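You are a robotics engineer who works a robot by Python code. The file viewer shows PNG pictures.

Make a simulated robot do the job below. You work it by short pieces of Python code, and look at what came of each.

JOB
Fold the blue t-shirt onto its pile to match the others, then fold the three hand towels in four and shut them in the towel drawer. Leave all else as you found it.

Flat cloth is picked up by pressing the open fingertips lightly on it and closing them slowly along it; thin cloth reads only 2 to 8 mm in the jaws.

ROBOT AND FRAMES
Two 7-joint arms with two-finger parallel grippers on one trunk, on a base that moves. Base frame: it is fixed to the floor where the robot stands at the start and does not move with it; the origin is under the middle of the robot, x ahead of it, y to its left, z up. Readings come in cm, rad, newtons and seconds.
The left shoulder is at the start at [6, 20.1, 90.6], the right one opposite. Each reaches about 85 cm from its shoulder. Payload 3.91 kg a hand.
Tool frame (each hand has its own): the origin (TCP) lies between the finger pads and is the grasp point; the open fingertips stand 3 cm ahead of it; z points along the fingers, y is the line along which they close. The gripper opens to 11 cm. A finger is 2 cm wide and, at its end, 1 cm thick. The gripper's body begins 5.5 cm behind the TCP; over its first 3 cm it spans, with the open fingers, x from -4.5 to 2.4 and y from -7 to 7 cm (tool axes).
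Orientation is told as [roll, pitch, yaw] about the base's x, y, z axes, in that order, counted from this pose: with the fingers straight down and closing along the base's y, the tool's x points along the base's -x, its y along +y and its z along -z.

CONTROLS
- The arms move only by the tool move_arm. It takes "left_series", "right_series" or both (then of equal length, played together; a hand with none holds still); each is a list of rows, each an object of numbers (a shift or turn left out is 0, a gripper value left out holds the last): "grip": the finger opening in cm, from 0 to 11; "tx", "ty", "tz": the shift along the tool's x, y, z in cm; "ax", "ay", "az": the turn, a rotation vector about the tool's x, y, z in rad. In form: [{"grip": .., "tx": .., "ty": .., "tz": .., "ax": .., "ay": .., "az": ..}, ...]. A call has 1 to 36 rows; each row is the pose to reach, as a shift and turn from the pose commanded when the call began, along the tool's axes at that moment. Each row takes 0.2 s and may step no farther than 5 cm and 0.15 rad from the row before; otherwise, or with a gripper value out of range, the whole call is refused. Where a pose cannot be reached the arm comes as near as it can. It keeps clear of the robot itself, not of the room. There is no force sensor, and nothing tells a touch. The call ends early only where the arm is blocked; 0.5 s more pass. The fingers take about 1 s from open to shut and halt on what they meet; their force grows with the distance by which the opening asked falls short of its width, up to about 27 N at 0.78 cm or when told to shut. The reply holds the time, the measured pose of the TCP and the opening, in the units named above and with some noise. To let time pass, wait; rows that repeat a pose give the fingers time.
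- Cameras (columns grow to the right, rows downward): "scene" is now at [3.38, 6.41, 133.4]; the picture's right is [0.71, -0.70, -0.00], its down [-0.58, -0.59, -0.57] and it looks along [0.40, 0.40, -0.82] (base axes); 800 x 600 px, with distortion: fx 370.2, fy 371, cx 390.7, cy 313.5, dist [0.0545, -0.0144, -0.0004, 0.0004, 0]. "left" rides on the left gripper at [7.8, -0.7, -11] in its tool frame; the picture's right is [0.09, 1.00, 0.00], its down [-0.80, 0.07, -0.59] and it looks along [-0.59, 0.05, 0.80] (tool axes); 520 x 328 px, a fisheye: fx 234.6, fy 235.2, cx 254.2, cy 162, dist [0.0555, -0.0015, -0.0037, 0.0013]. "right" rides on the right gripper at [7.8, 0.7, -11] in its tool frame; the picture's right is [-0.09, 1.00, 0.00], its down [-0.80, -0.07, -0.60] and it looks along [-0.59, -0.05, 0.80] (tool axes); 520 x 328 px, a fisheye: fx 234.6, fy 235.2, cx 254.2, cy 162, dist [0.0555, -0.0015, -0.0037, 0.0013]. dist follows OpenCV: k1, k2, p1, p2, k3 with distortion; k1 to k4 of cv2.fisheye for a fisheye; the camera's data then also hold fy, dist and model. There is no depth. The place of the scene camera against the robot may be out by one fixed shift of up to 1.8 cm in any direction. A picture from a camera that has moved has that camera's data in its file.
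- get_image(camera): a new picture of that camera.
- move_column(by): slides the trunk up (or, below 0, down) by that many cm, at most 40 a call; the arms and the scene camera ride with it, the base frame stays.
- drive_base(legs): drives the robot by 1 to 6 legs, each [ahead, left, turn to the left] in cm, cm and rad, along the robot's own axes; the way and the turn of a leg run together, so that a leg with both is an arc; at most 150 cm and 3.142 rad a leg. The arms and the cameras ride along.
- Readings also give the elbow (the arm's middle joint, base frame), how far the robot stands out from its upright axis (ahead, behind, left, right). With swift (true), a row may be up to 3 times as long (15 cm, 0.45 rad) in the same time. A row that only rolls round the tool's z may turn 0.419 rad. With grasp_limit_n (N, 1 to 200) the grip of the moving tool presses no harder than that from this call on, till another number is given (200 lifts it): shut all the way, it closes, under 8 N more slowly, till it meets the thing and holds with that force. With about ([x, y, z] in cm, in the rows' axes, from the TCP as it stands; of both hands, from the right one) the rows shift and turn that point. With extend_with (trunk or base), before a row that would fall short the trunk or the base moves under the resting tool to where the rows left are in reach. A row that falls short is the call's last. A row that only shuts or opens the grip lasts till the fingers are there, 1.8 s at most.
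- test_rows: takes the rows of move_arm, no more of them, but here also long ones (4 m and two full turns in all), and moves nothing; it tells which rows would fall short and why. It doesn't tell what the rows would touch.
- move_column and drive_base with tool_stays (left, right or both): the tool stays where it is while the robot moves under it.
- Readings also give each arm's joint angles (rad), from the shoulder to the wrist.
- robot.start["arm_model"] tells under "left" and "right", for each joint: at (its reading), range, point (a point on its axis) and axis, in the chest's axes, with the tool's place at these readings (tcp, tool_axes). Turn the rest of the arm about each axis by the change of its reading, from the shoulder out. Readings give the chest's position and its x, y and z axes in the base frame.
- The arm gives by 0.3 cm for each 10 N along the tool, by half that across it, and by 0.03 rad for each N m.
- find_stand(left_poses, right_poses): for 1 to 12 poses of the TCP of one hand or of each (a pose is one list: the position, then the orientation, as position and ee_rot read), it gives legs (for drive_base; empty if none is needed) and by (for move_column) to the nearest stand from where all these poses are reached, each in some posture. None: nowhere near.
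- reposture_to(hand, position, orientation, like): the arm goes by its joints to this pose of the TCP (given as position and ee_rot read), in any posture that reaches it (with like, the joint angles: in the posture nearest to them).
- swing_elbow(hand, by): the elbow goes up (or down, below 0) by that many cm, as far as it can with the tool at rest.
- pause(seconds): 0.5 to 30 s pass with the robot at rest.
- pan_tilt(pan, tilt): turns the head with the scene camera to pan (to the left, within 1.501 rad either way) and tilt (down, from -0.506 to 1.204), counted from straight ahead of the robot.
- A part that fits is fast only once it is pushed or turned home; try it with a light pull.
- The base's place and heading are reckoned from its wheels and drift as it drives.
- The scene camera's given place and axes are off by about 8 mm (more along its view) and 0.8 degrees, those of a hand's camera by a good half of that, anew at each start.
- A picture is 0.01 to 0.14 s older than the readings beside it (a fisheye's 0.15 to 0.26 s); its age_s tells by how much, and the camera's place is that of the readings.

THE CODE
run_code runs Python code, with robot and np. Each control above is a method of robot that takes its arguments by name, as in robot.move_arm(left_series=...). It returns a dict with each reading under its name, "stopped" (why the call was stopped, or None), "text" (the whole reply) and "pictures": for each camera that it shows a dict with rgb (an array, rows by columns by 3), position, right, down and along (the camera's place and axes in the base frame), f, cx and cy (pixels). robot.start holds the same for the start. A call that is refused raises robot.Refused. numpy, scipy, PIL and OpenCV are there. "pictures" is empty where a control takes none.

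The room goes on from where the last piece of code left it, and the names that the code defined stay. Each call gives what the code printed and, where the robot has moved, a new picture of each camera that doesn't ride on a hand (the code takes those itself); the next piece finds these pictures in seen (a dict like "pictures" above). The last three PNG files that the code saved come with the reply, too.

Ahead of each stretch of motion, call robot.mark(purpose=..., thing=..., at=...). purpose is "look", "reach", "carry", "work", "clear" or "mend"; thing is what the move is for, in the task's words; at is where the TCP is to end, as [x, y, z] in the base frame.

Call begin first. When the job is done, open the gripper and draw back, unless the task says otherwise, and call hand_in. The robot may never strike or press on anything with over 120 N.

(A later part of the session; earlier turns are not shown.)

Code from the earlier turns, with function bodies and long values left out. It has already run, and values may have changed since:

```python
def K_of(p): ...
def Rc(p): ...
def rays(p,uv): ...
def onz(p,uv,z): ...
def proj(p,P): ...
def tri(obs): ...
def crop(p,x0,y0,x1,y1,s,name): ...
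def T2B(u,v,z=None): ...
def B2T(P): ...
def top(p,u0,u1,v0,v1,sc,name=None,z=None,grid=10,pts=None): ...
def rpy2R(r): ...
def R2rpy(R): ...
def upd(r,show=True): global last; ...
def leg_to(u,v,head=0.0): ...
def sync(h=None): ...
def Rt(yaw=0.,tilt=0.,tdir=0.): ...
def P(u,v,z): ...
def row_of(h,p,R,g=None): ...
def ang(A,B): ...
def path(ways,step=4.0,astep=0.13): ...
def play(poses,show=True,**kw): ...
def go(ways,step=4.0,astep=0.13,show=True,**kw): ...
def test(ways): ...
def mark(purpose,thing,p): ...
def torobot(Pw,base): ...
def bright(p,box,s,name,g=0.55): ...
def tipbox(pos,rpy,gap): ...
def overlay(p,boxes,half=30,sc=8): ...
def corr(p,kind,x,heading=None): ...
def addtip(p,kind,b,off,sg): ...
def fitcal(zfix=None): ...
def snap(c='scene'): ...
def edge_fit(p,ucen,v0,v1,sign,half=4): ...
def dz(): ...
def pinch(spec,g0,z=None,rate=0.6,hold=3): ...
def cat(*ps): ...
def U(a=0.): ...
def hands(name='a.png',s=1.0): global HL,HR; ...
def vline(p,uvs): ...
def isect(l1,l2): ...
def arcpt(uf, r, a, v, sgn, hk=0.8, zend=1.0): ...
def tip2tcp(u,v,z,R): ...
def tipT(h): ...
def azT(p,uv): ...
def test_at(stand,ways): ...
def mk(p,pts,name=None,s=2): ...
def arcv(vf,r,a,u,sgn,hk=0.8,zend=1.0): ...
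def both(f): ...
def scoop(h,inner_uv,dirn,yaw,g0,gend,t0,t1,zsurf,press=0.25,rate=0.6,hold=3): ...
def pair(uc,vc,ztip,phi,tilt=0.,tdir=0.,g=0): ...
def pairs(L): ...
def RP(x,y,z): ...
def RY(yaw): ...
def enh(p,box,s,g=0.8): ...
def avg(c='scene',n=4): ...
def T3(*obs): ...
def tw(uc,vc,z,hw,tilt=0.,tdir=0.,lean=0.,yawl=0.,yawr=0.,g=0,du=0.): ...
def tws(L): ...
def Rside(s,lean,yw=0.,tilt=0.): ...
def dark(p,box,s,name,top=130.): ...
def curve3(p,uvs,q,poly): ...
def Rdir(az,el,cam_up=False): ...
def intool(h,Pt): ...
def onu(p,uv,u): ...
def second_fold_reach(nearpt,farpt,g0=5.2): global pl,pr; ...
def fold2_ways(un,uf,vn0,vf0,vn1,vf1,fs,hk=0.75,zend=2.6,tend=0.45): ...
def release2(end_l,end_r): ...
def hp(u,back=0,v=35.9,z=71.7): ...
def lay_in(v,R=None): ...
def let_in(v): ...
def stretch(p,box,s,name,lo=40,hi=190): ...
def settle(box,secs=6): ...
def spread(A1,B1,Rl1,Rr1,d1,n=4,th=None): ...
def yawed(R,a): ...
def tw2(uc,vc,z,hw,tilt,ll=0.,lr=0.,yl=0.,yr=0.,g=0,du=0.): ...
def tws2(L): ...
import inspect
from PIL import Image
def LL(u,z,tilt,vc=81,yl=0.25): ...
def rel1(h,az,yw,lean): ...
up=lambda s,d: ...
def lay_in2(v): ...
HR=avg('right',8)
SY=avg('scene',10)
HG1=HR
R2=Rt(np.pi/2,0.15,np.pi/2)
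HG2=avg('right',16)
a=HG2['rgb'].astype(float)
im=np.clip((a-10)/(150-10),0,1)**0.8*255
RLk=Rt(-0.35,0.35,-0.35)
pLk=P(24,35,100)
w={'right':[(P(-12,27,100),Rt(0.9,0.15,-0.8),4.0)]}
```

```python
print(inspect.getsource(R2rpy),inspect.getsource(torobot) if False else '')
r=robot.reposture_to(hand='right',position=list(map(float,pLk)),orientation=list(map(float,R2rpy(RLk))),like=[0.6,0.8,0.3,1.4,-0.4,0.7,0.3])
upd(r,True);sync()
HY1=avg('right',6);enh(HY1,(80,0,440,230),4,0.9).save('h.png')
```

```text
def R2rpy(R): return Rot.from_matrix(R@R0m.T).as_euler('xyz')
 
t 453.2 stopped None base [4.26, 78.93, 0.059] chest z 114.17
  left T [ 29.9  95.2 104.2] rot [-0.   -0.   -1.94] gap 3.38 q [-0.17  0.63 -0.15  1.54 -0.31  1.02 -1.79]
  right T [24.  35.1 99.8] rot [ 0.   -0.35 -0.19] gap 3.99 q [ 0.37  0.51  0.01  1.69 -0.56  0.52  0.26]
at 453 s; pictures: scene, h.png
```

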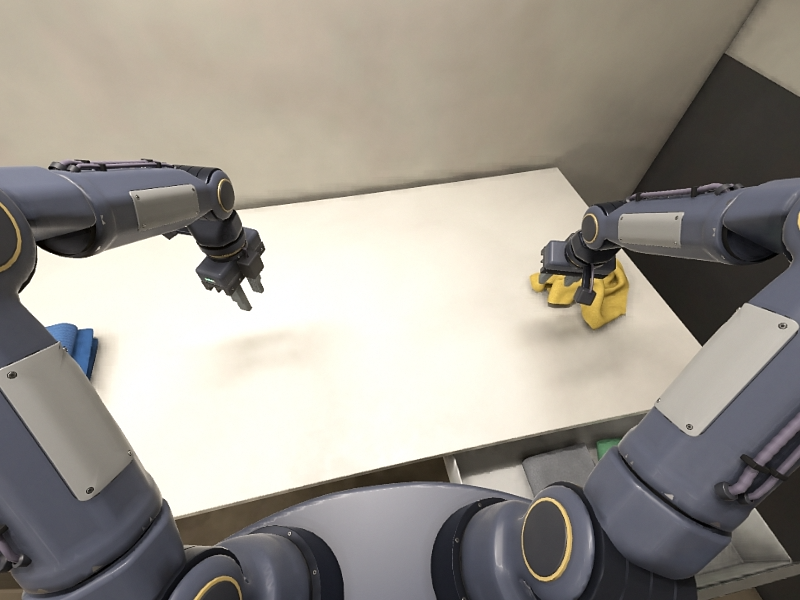

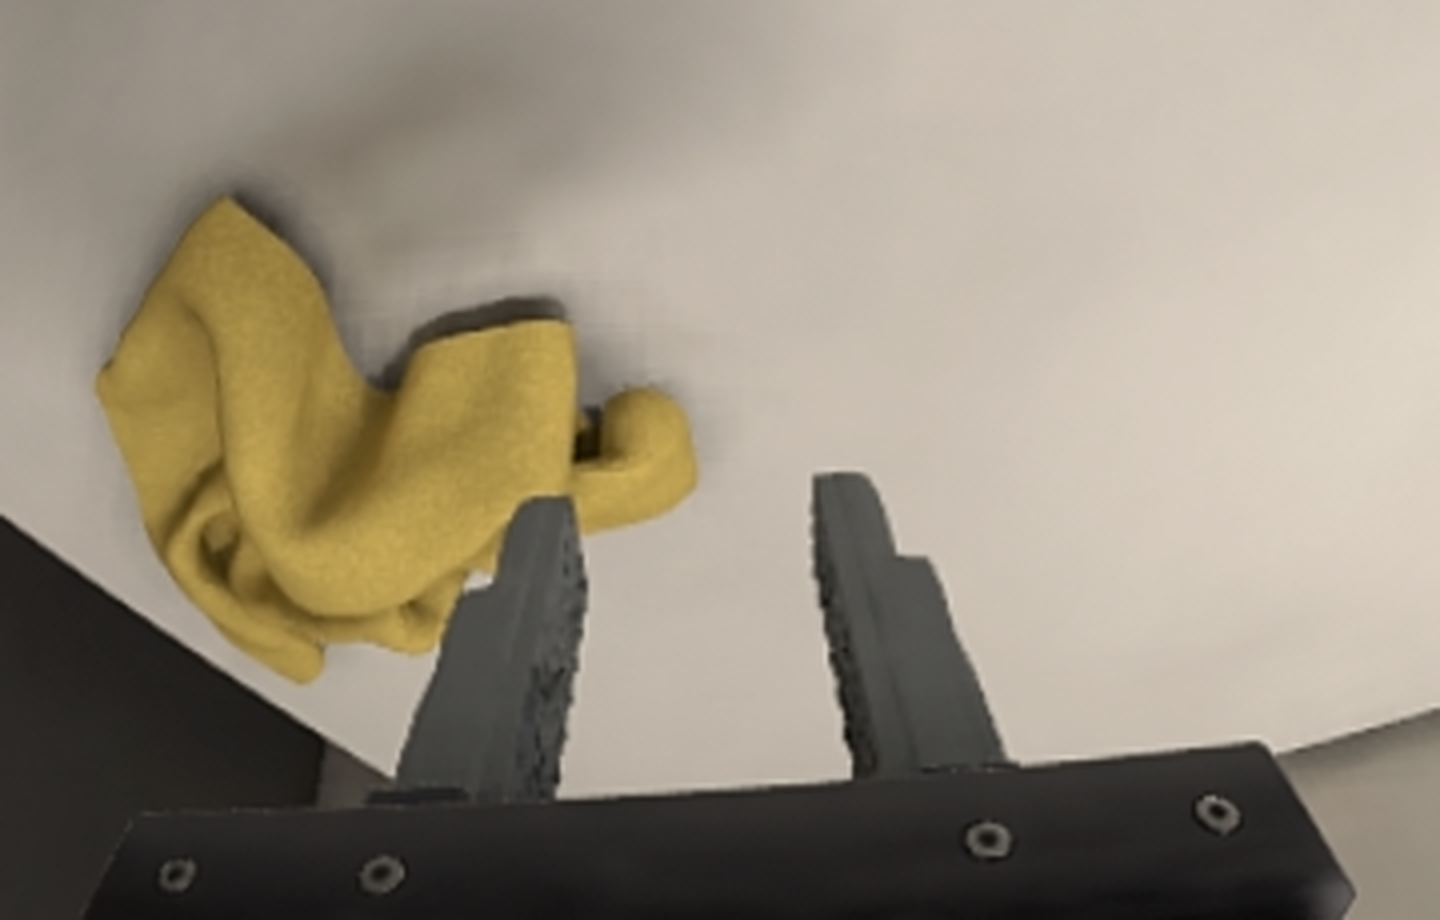

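```python
HY1=avg('right',16)
a=HY1['rgb'].astype(float);im=np.clip((a-10)/(200-10),0,1)**1.0*255
Image.fromarray(im.astype(np.uint8)).crop((95,35,265,180)).rotate(180).resize((170*8,145*8),Image.LANCZOS).save('h.png')
for nm,a_,b_ in(('near tip',(520+810/11,240+985/11),(80+228/4,198/4)),('left sq',(520+308/11,240+692/11),(80+571/4,322/4)),('sq2',(520+550/11,240+705/11),(80+418/4,347/4)),('rt',(520+1160/11,240+800/11),(80+98/4,380/4))):
    print(nm,T3((SY,a_),(HY1,b_)))
HLy=avg('left',4);enh(HLy,(0,0,520,328),2.5).save('z.png')
```

```text
[20.4 20.4 80.2] [0.29, 0.29]
near tip [20.35685283 20.35551498 80.23      ]
[27.6 29.9 84.7] [0.22, 0.22]
left sq [27.60632393 29.93161381 84.69      ]
[25.7 25.7 85.4] [0.26, 0.26]
sq2 [25.74556572 25.67601998 85.42      ]
[23.2  9.9 80.1] [0.09, 0.09]
rt [23.24042342  9.91369902 80.13      ]
at 453 s; pictures: h.png, z.png
```

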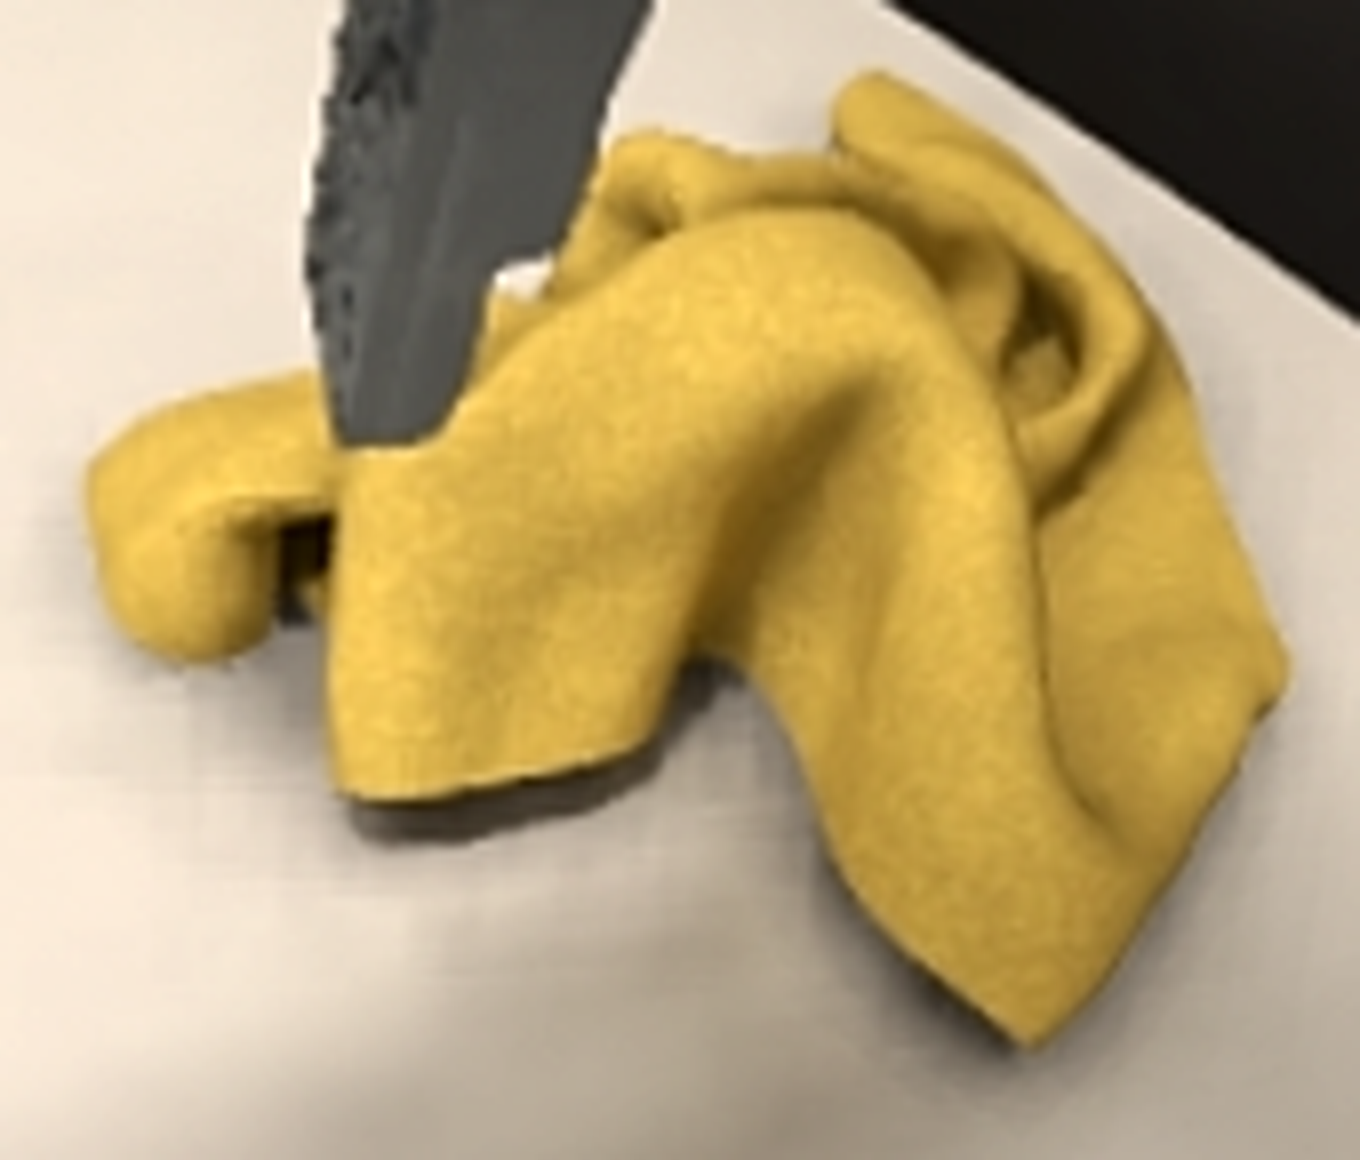

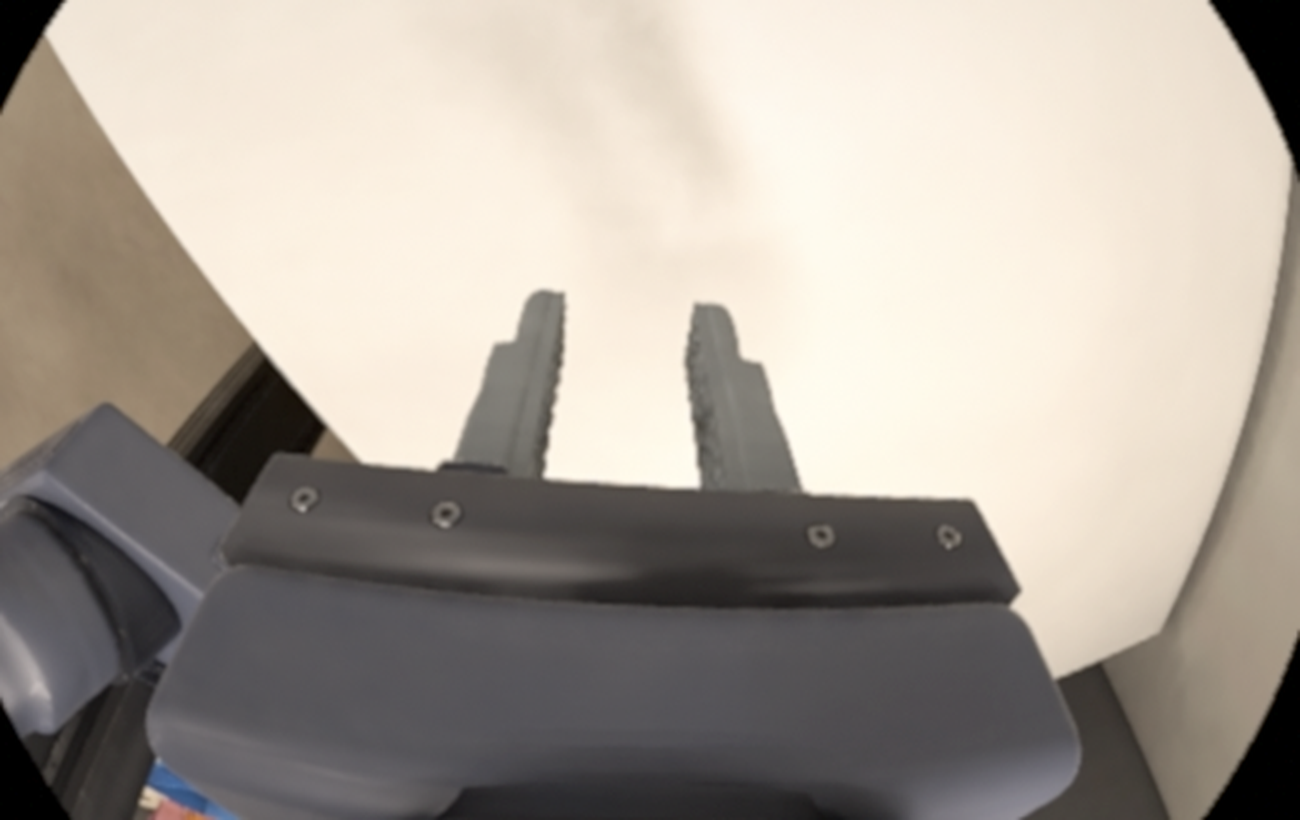

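```python
Rk=Rt(-0.2,0.55,-0.2)
w={'right':[(P(16,30,96),Rt(-0.3,0.45,-0.3),4.5),(P(12.5,24,90),Rk,5.0)]}
print(test(w))
mark('reach','yellow hand towel',P(21,21,85.5))
r=go(w,step=3)
HY2=avg('right',12)
a=HY2['rgb'].astype(float);im=np.clip((a-10)/(210-10),0,1)*255
Image.fromarray(im.astype(np.uint8)).crop((120,60,390,220)).rotate(180).resize((int(270*5.5),int(160*5.5)),Image.LANCZOS).save('h.png')
```

```text
every row is in reach
t 455.3 stopped None base [4.26, 78.93, 0.059] chest z 114.17
  left T [ 29.9  95.1 104.2] rot [-0.   -0.   -1.94] gap 3.38 q [-0.17  0.63 -0.15  1.53 -0.31  1.02 -1.79]
  right T [12.6 23.8 90.1] rot [-0.   -0.55 -0.03] gap 4.95 q [ 1.25  0.66  0.48  1.81 -0.58  0.1  -0.4 ]
at 455 s; pictures: scene, h.png
```

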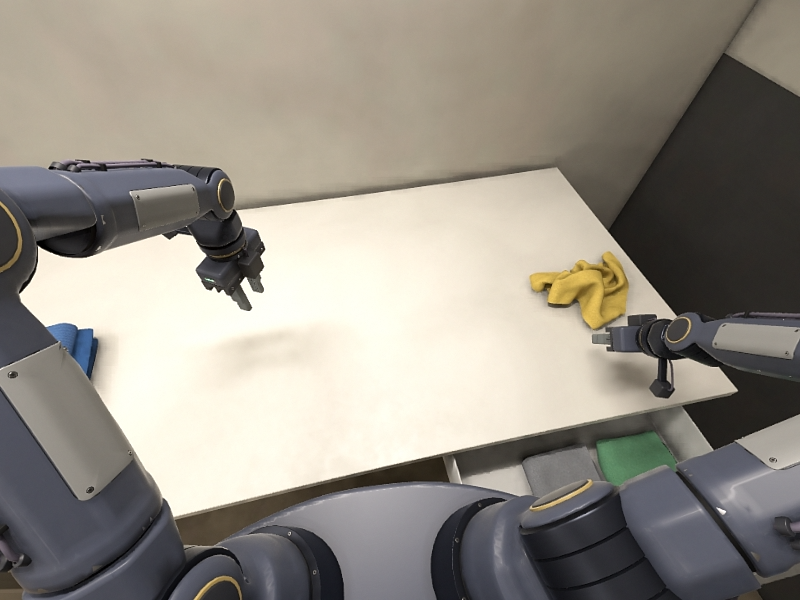

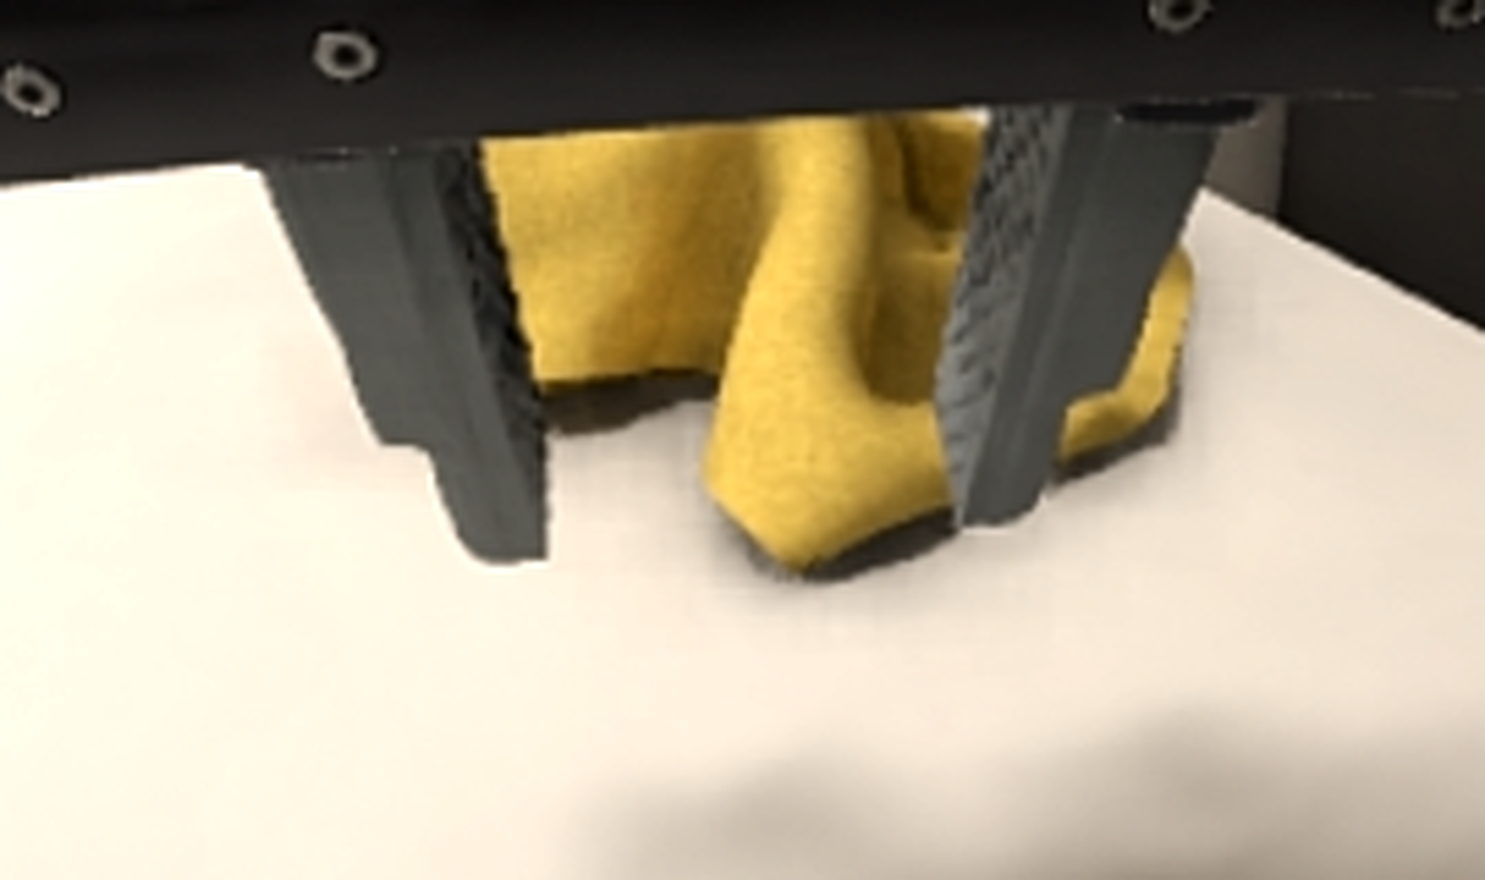

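```python
print(T3((HY2,(244.5,116)),(HY1,(136,48.7))))
print(T3((HY2,(244.5,116)),(SY,(520+810/11,240+985/11))))
print(T3((HY2,(260.9,130.9)),(HY1,(158.7,68.7))))
print(T3((HY2,(390-880/5.5,220-402/5.5)),(HY1,(265-1090/8,180-815/8))))
top(HY1,12,42,4,34,30,'t1.png',83.5,2)
top(HY2,12,42,4,34,30,'t2.png',83.5,2)
```

```text
[19.9 21.5 81.8] [0.23, 0.23]
[19.90607151 21.50325023 81.85      ]
[19.3 21.5 82.3] [0.07, 0.07]
[19.34533915 21.54422861 82.34      ]
[23.8 22.2 81.8] [0.08, 0.08]
[23.84625877 22.17654386 81.77      ]
[21.9 19.2 84. ] [0.24, 0.24]
[21.93393763 19.15543018 84.04      ]
at 455 s; pictures: t1.png, t2.png
```

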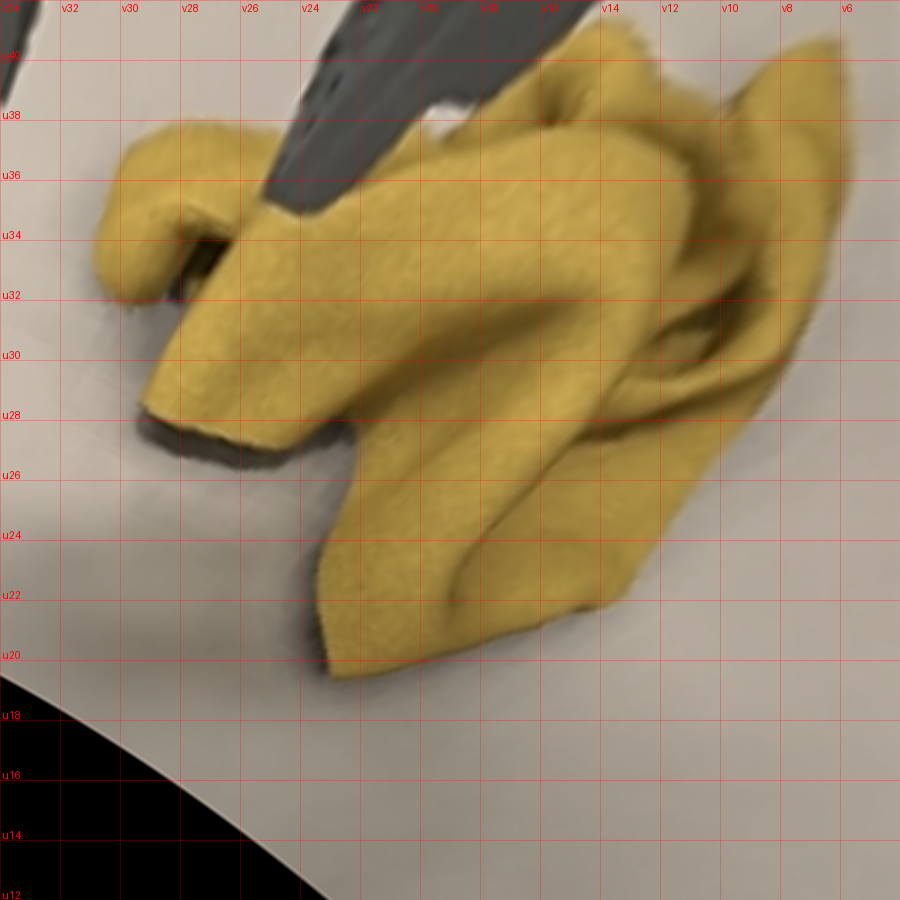

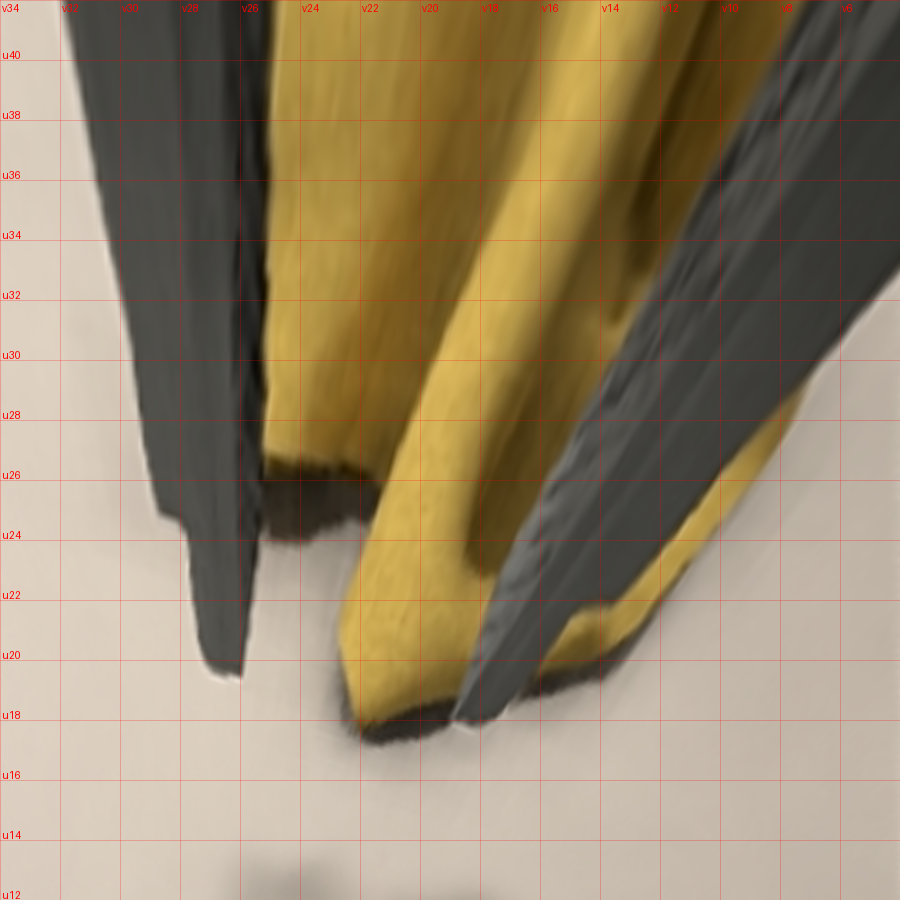

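```python
st,rows=scoop('right',(22.2,17.6),-1.75,-0.18,6.2,1.2,0.08,0.15,82.2)
w={'right':[(st[0]+[-1.5,0,5.5],Rt(-0.18,0.12,-0.6),6.2),(st[0]+[0,0,3.0],st[1],6.2)]}
print(test({'right':w['right']+[(st[0],st[1],6.2)]}))
mark('reach','yellow hand towel',st[0])
r=go(w,step=[2.5,1.5])
HY3=avg('right',8)
a=HY3['rgb'].astype(float);im=np.clip((a-10)/(210-10),0,1)*255
Image.fromarray(im.astype(np.uint8)).crop((120,20,390,200)).rotate(180).resize((int(270*5.5),int(180*5.5)),Image.LANCZOS).save('h.png')
```

```text
every row is in reach
t 457.0 stopped None base [4.26, 78.94, 0.059] chest z 114.18
  left T [ 29.9  95.1 104.2] rot [-0.   -0.   -1.94] gap 3.38 q [-0.17  0.62 -0.15  1.54 -0.31  1.02 -1.79]
  right T [22.7 20.8 88.4] rot [-0.08  0.   -0.01] gap 6.16 q [ 0.7   0.98  0.22  1.03 -0.65  0.99 -0.21]
at 457 s; pictures: scene, h.png
```

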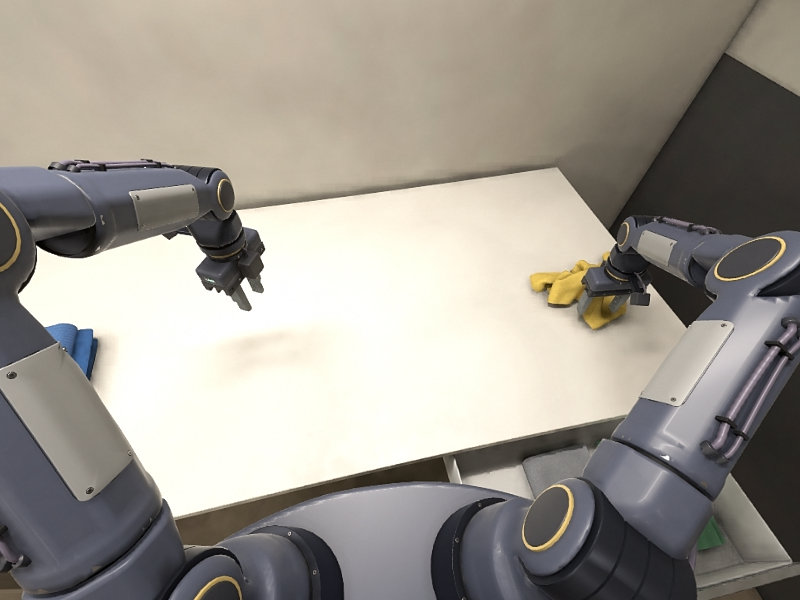

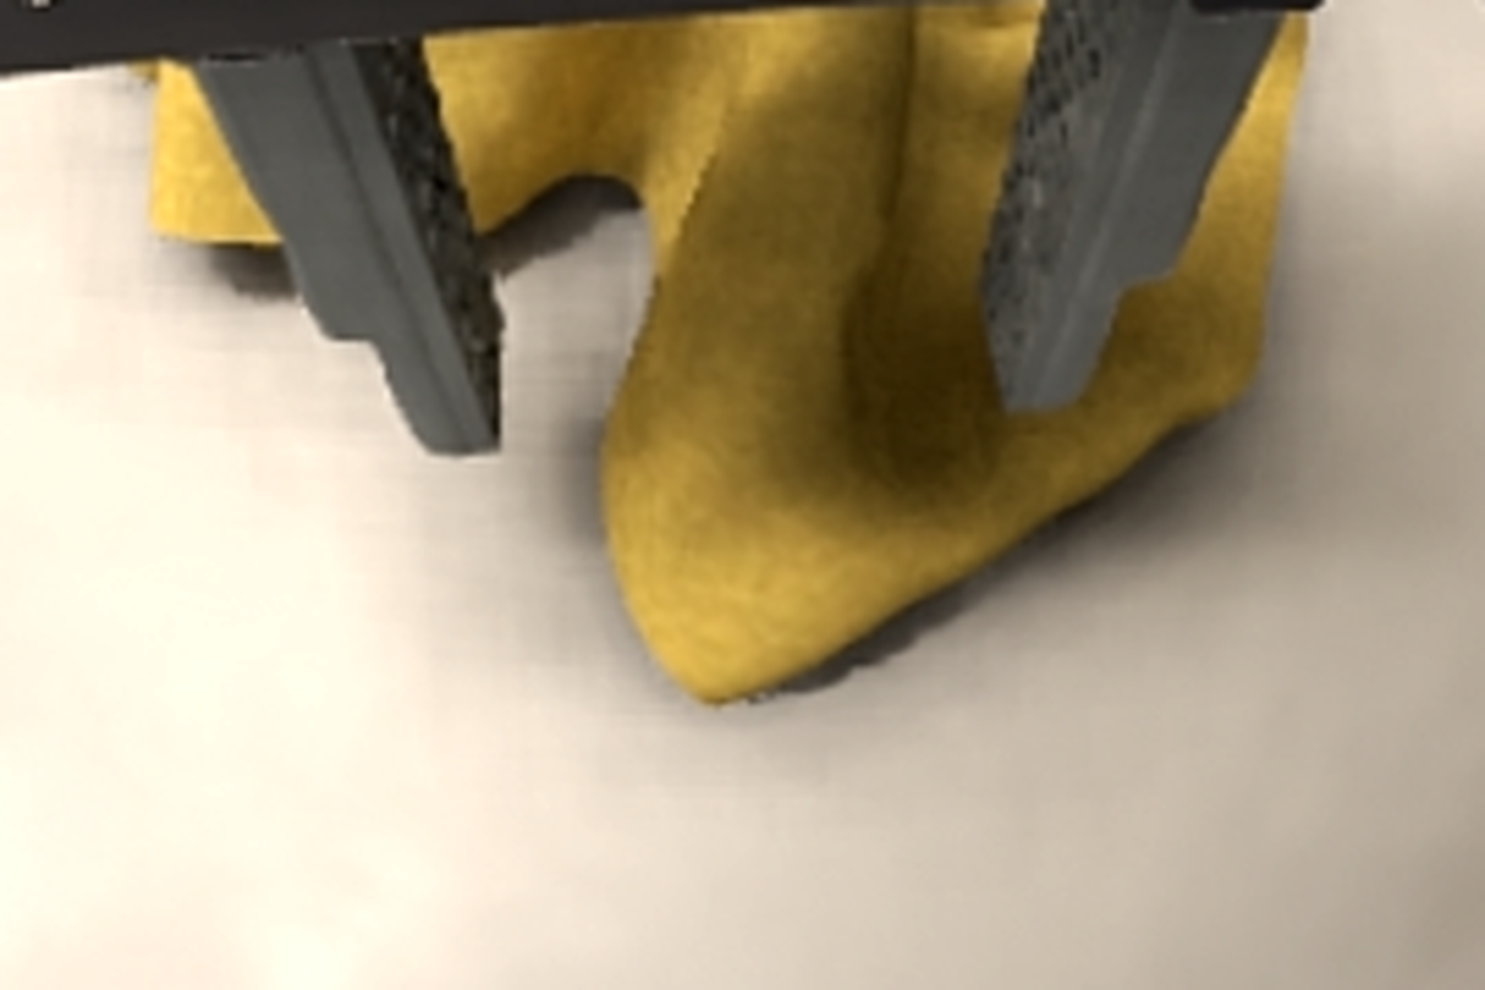

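```python
r=go({'right':[(st[0],st[1],6.2)]},step=1.2,show=False)
r=play({'right':rows})
R1=Rt(-0.18)
mark('carry','yellow hand towel',P(25,62,142))
r=go({'right':[(tip2tcp(23,19.5,90,R1),R1,0),(tip2tcp(25,22,101,R1),R1,0)]},step=[1.8,3])
HY4=avg('right',2)
a=HY4['rgb'].astype(float);im=np.clip((a-10)/(210-10),0,1)*255
Image.fromarray(im.astype(np.uint8)).crop((120,0,390,200)).rotate(180).resize((int(270*5),int(200*5)),Image.LANCZOS).save('h.png')
S=snap('scene');enh(S,(510,200,690,350),7,1.0).save('z.png')
```

```text
t 461.1 stopped None base [4.26, 78.94, 0.059] chest z 114.18
  left T [ 29.9  95.2 104.2] rot [-0.   -0.   -1.94] gap 3.38 q [-0.17  0.63 -0.15  1.54 -0.31  1.02 -1.79]
  right T [22.5 18.5 85.5] rot [-0.15 -0.   -0.01] gap 0.8 q [ 0.7   1.05  0.16  0.97 -0.69  0.93 -0.2 ]
t 463.5 stopped None base [4.26, 78.93, 0.059] chest z 114.15
  left T [ 29.9  95.1 104.2] rot [-0.   -0.   -1.94] gap 3.38 q [-0.17  0.62 -0.15  1.54 -0.31  1.02 -1.79]
  right T [ 25.   21.9 104.1] rot [ 0.   -0.   -0.02] gap 0.76 q [ 0.63  0.8   0.3   0.86 -0.55  1.36 -0.28]
at 464 s; pictures: scene, h.png, z.png
```

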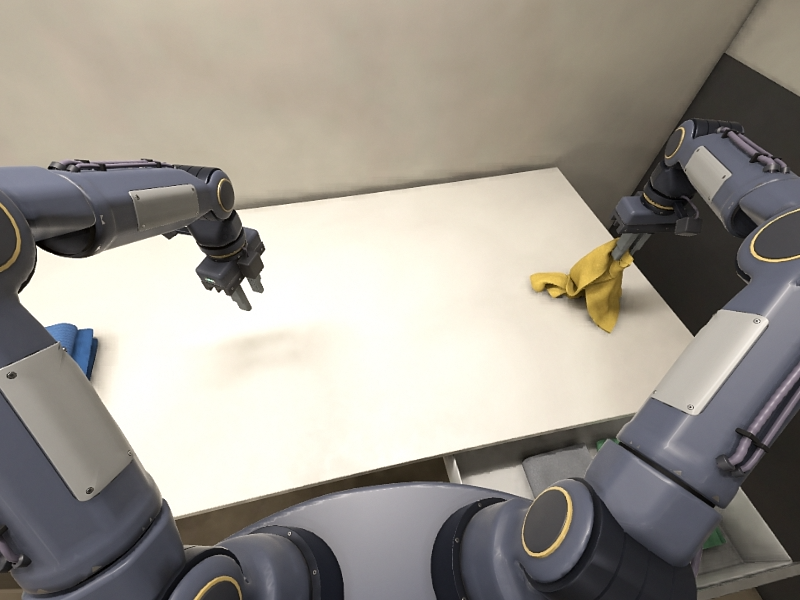

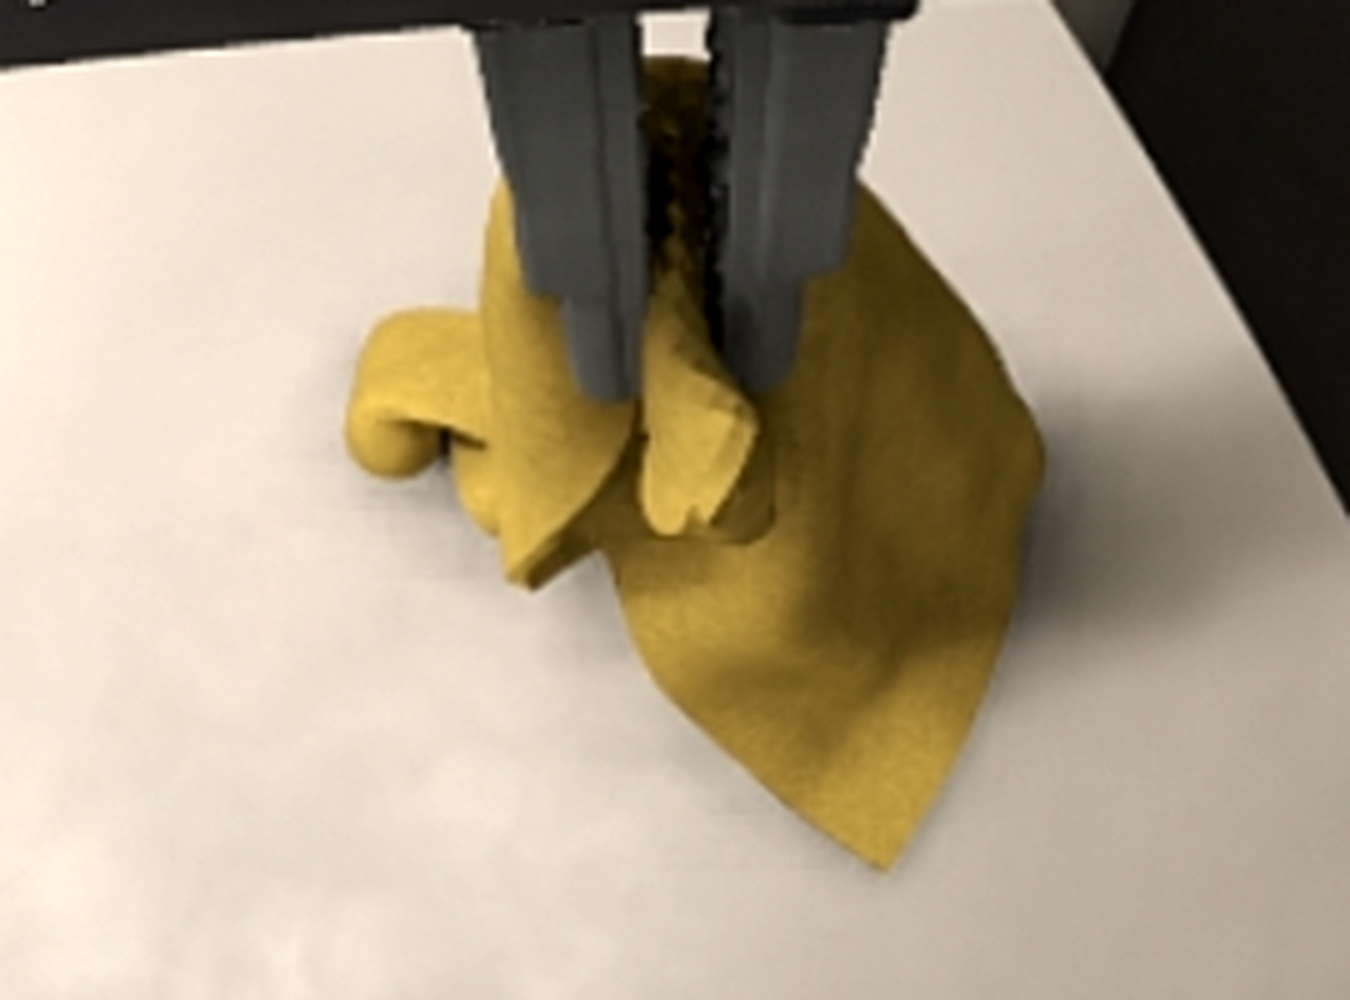

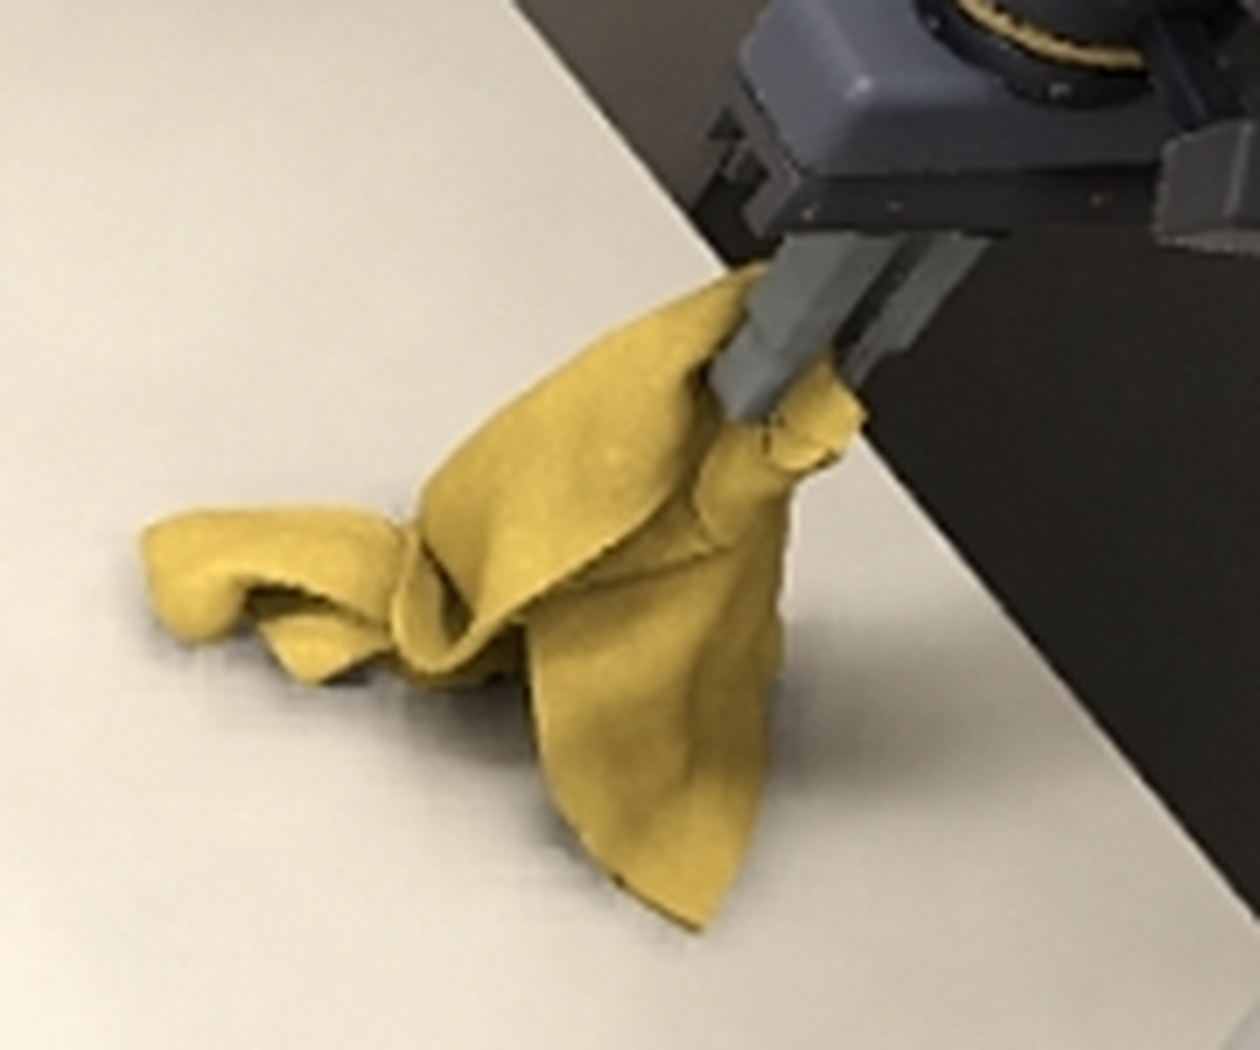

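```python
R2=Rt(0.1,0.2,-0.3)
w={'right':[(tip2tcp(30,25,97,Rt(-0.05,0.1,-0.3)),Rt(-0.05,0.1,-0.3),0),(tip2tcp(35,26.5,89.5,R2),R2,0)]}
w2={'right':[(tip2tcp(35.3,26.6,89.7,R2),R2,2.5),(tip2tcp(35.5,26.7,91.5,R2),R2,4.5),(tip2tcp(32,26,96.5,Rt(0.4,0.1,-0.3)),Rt(0.4,0.1,-0.3),5.0),(tip2tcp(20,21,93,Rt(1.3)),Rt(1.3),5.6)]}
print(test({'right':w['right']+w2['right']}))
mark('work','yellow hand towel',w['right'][-1][0])
r=go(w,step=[2.2,1.8],show=False)
mark('reach','yellow hand towel',P(19,19,85.5))
r=go(w2,step=[0.15,0.8,2,3])
HY5=avg('right',6);S=avg('scene',4)
enh(HY5,(60,0,460,220),3.6,0.9).save('h.png');enh(S,(510,220,690,370),7,1.0).save('z.png')
top(HY5,8,42,4,38,26,'t1.png',82.4,2)
```

```text
every row is in reach
t 470.5 stopped None base [4.26, 78.93, 0.059] chest z 114.21
  left T [ 29.9  95.1 104.2] rot [-0.   -0.   -1.94] gap 3.38 q [-0.17  0.63 -0.15  1.54 -0.31  1.02 -1.79]
  right T [20.  21.  96.2] rot [ 0.   -0.    1.46] gap 5.59 q [ 0.88  0.83  0.51  1.12 -0.74  1.17 -1.69]
at 471 s; pictures: scene, h.png, z.png, t1.png
```

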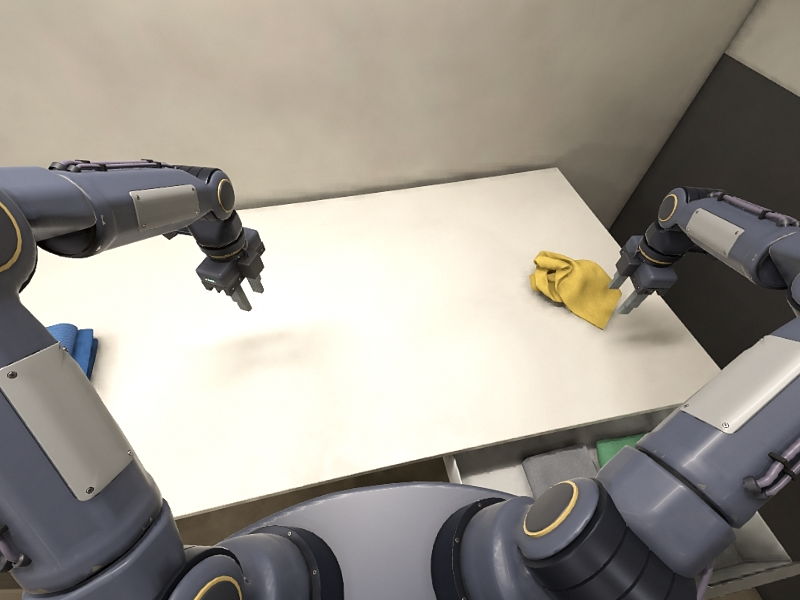

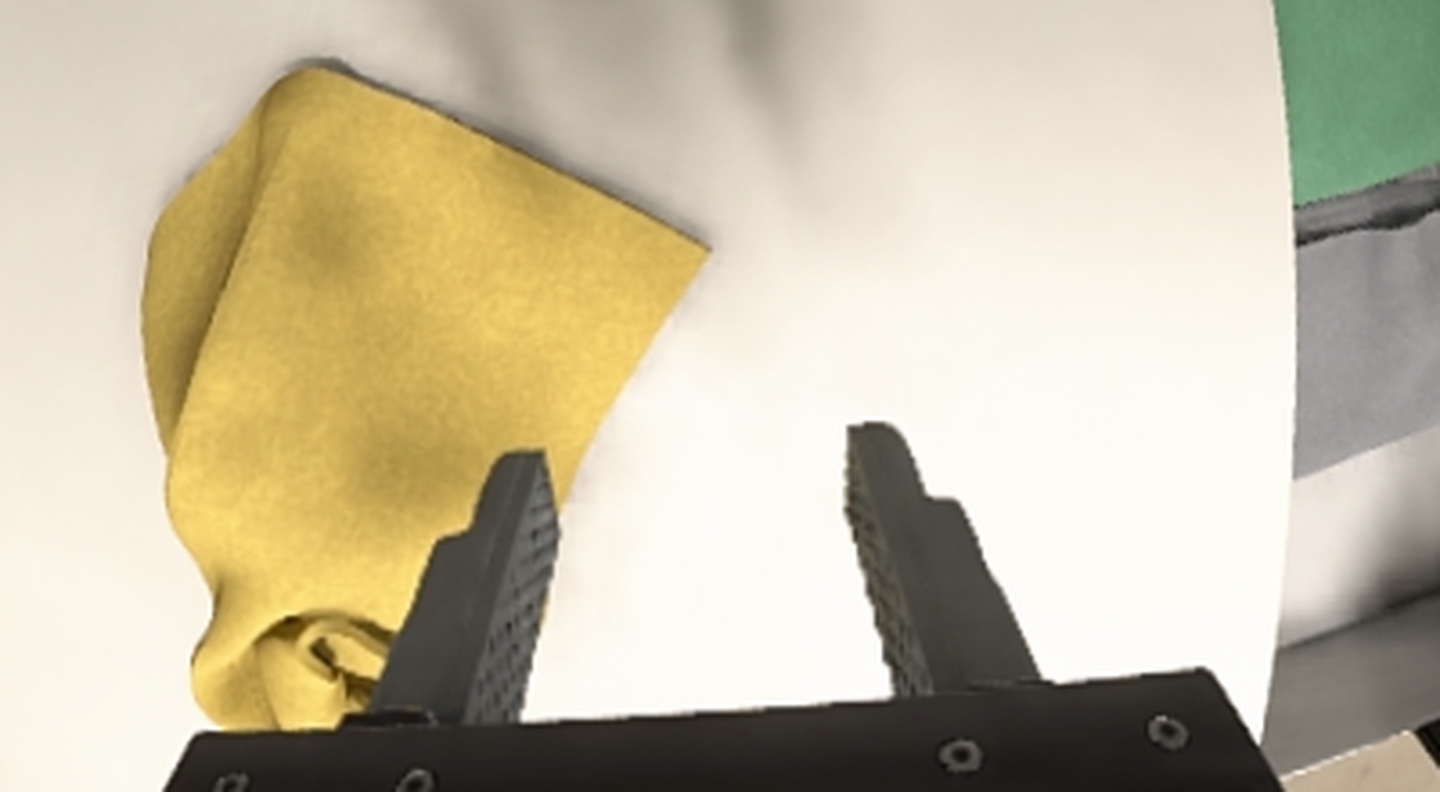

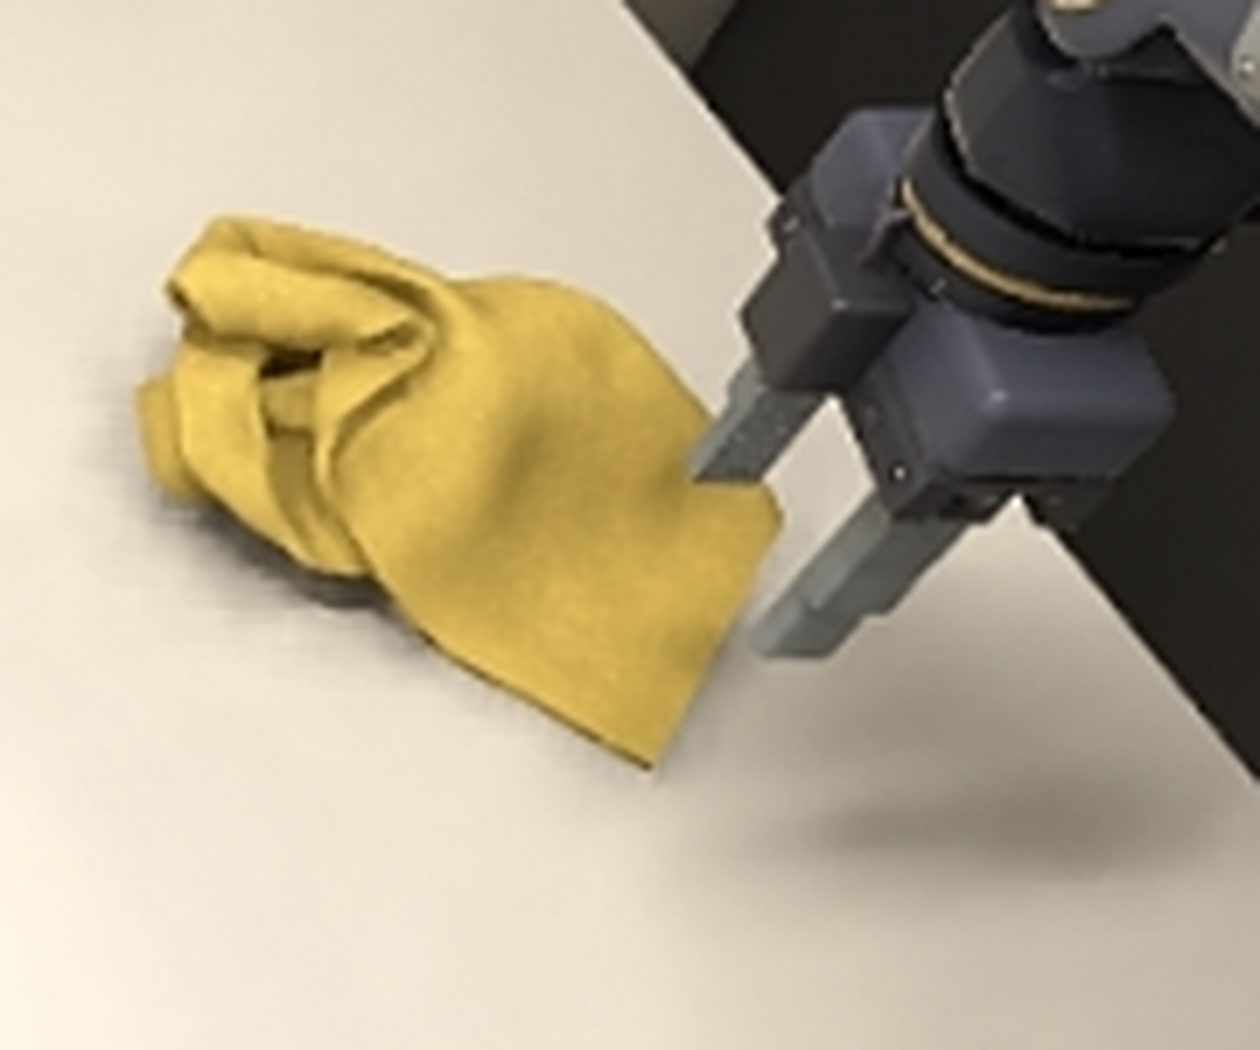

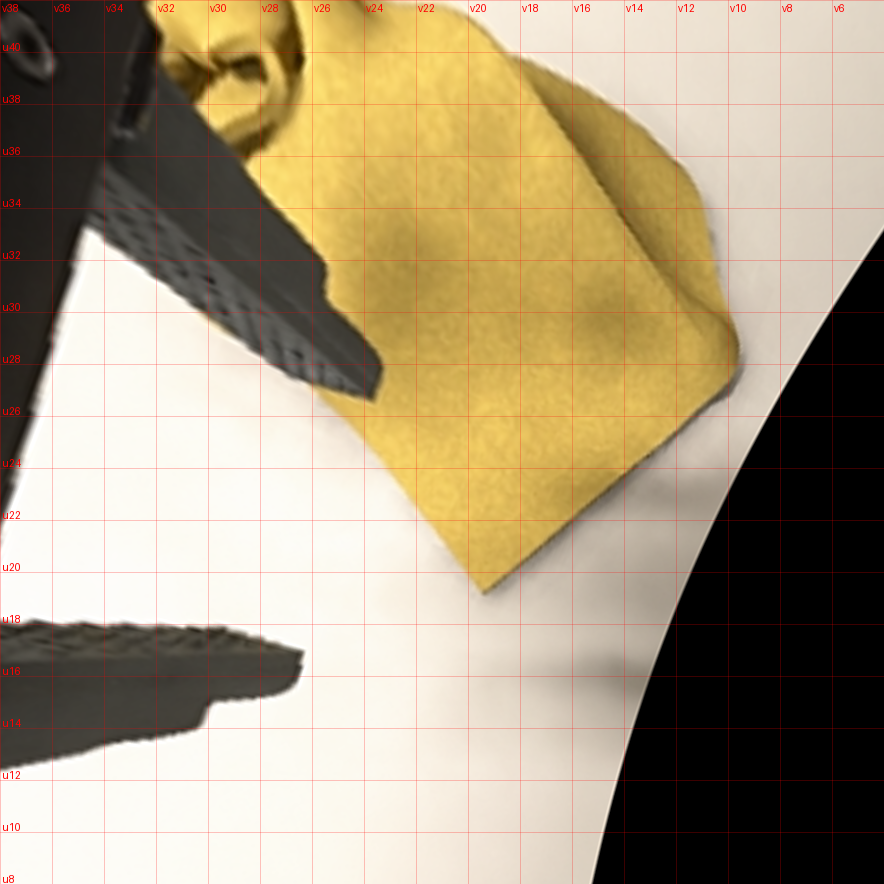

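```python
st,rows=scoop('right',(24.0,18.9),-0.1,1.47,5.6,0.8,0.08,0.15,82.2)
w={'right':[(st[0]+[0,0,2.5],st[1],5.6),(st[0],st[1],5.6)]}
mark('reach','yellow hand towel',st[0])
r=go(w,step=[2.5,1.0],show=False)
Ha=snap('right')
r=play({'right':rows})
Hb=snap('right')
W=Image.new('RGB',(1500,750));W.paste(enh(Ha,(170,50,320,200),5),(0,0));W.paste(enh(Hb,(170,50,320,200),5),(750,0));W.save('h.png')
```

```text
t 475.1 stopped None base [4.26, 78.93, 0.059] chest z 114.12
  left T [ 29.9  95.1 104.2] rot [-0.   -0.   -1.94] gap 3.38 q [-0.17  0.63 -0.15  1.54 -0.31  1.02 -1.79]
  right T [23.3 18.8 85.2] rot [-0.15  0.    1.63] gap 0.36 q [ 0.93  1.08  0.55  1.   -0.83  0.92 -1.89]
at 475 s; pictures: scene, h.png
```

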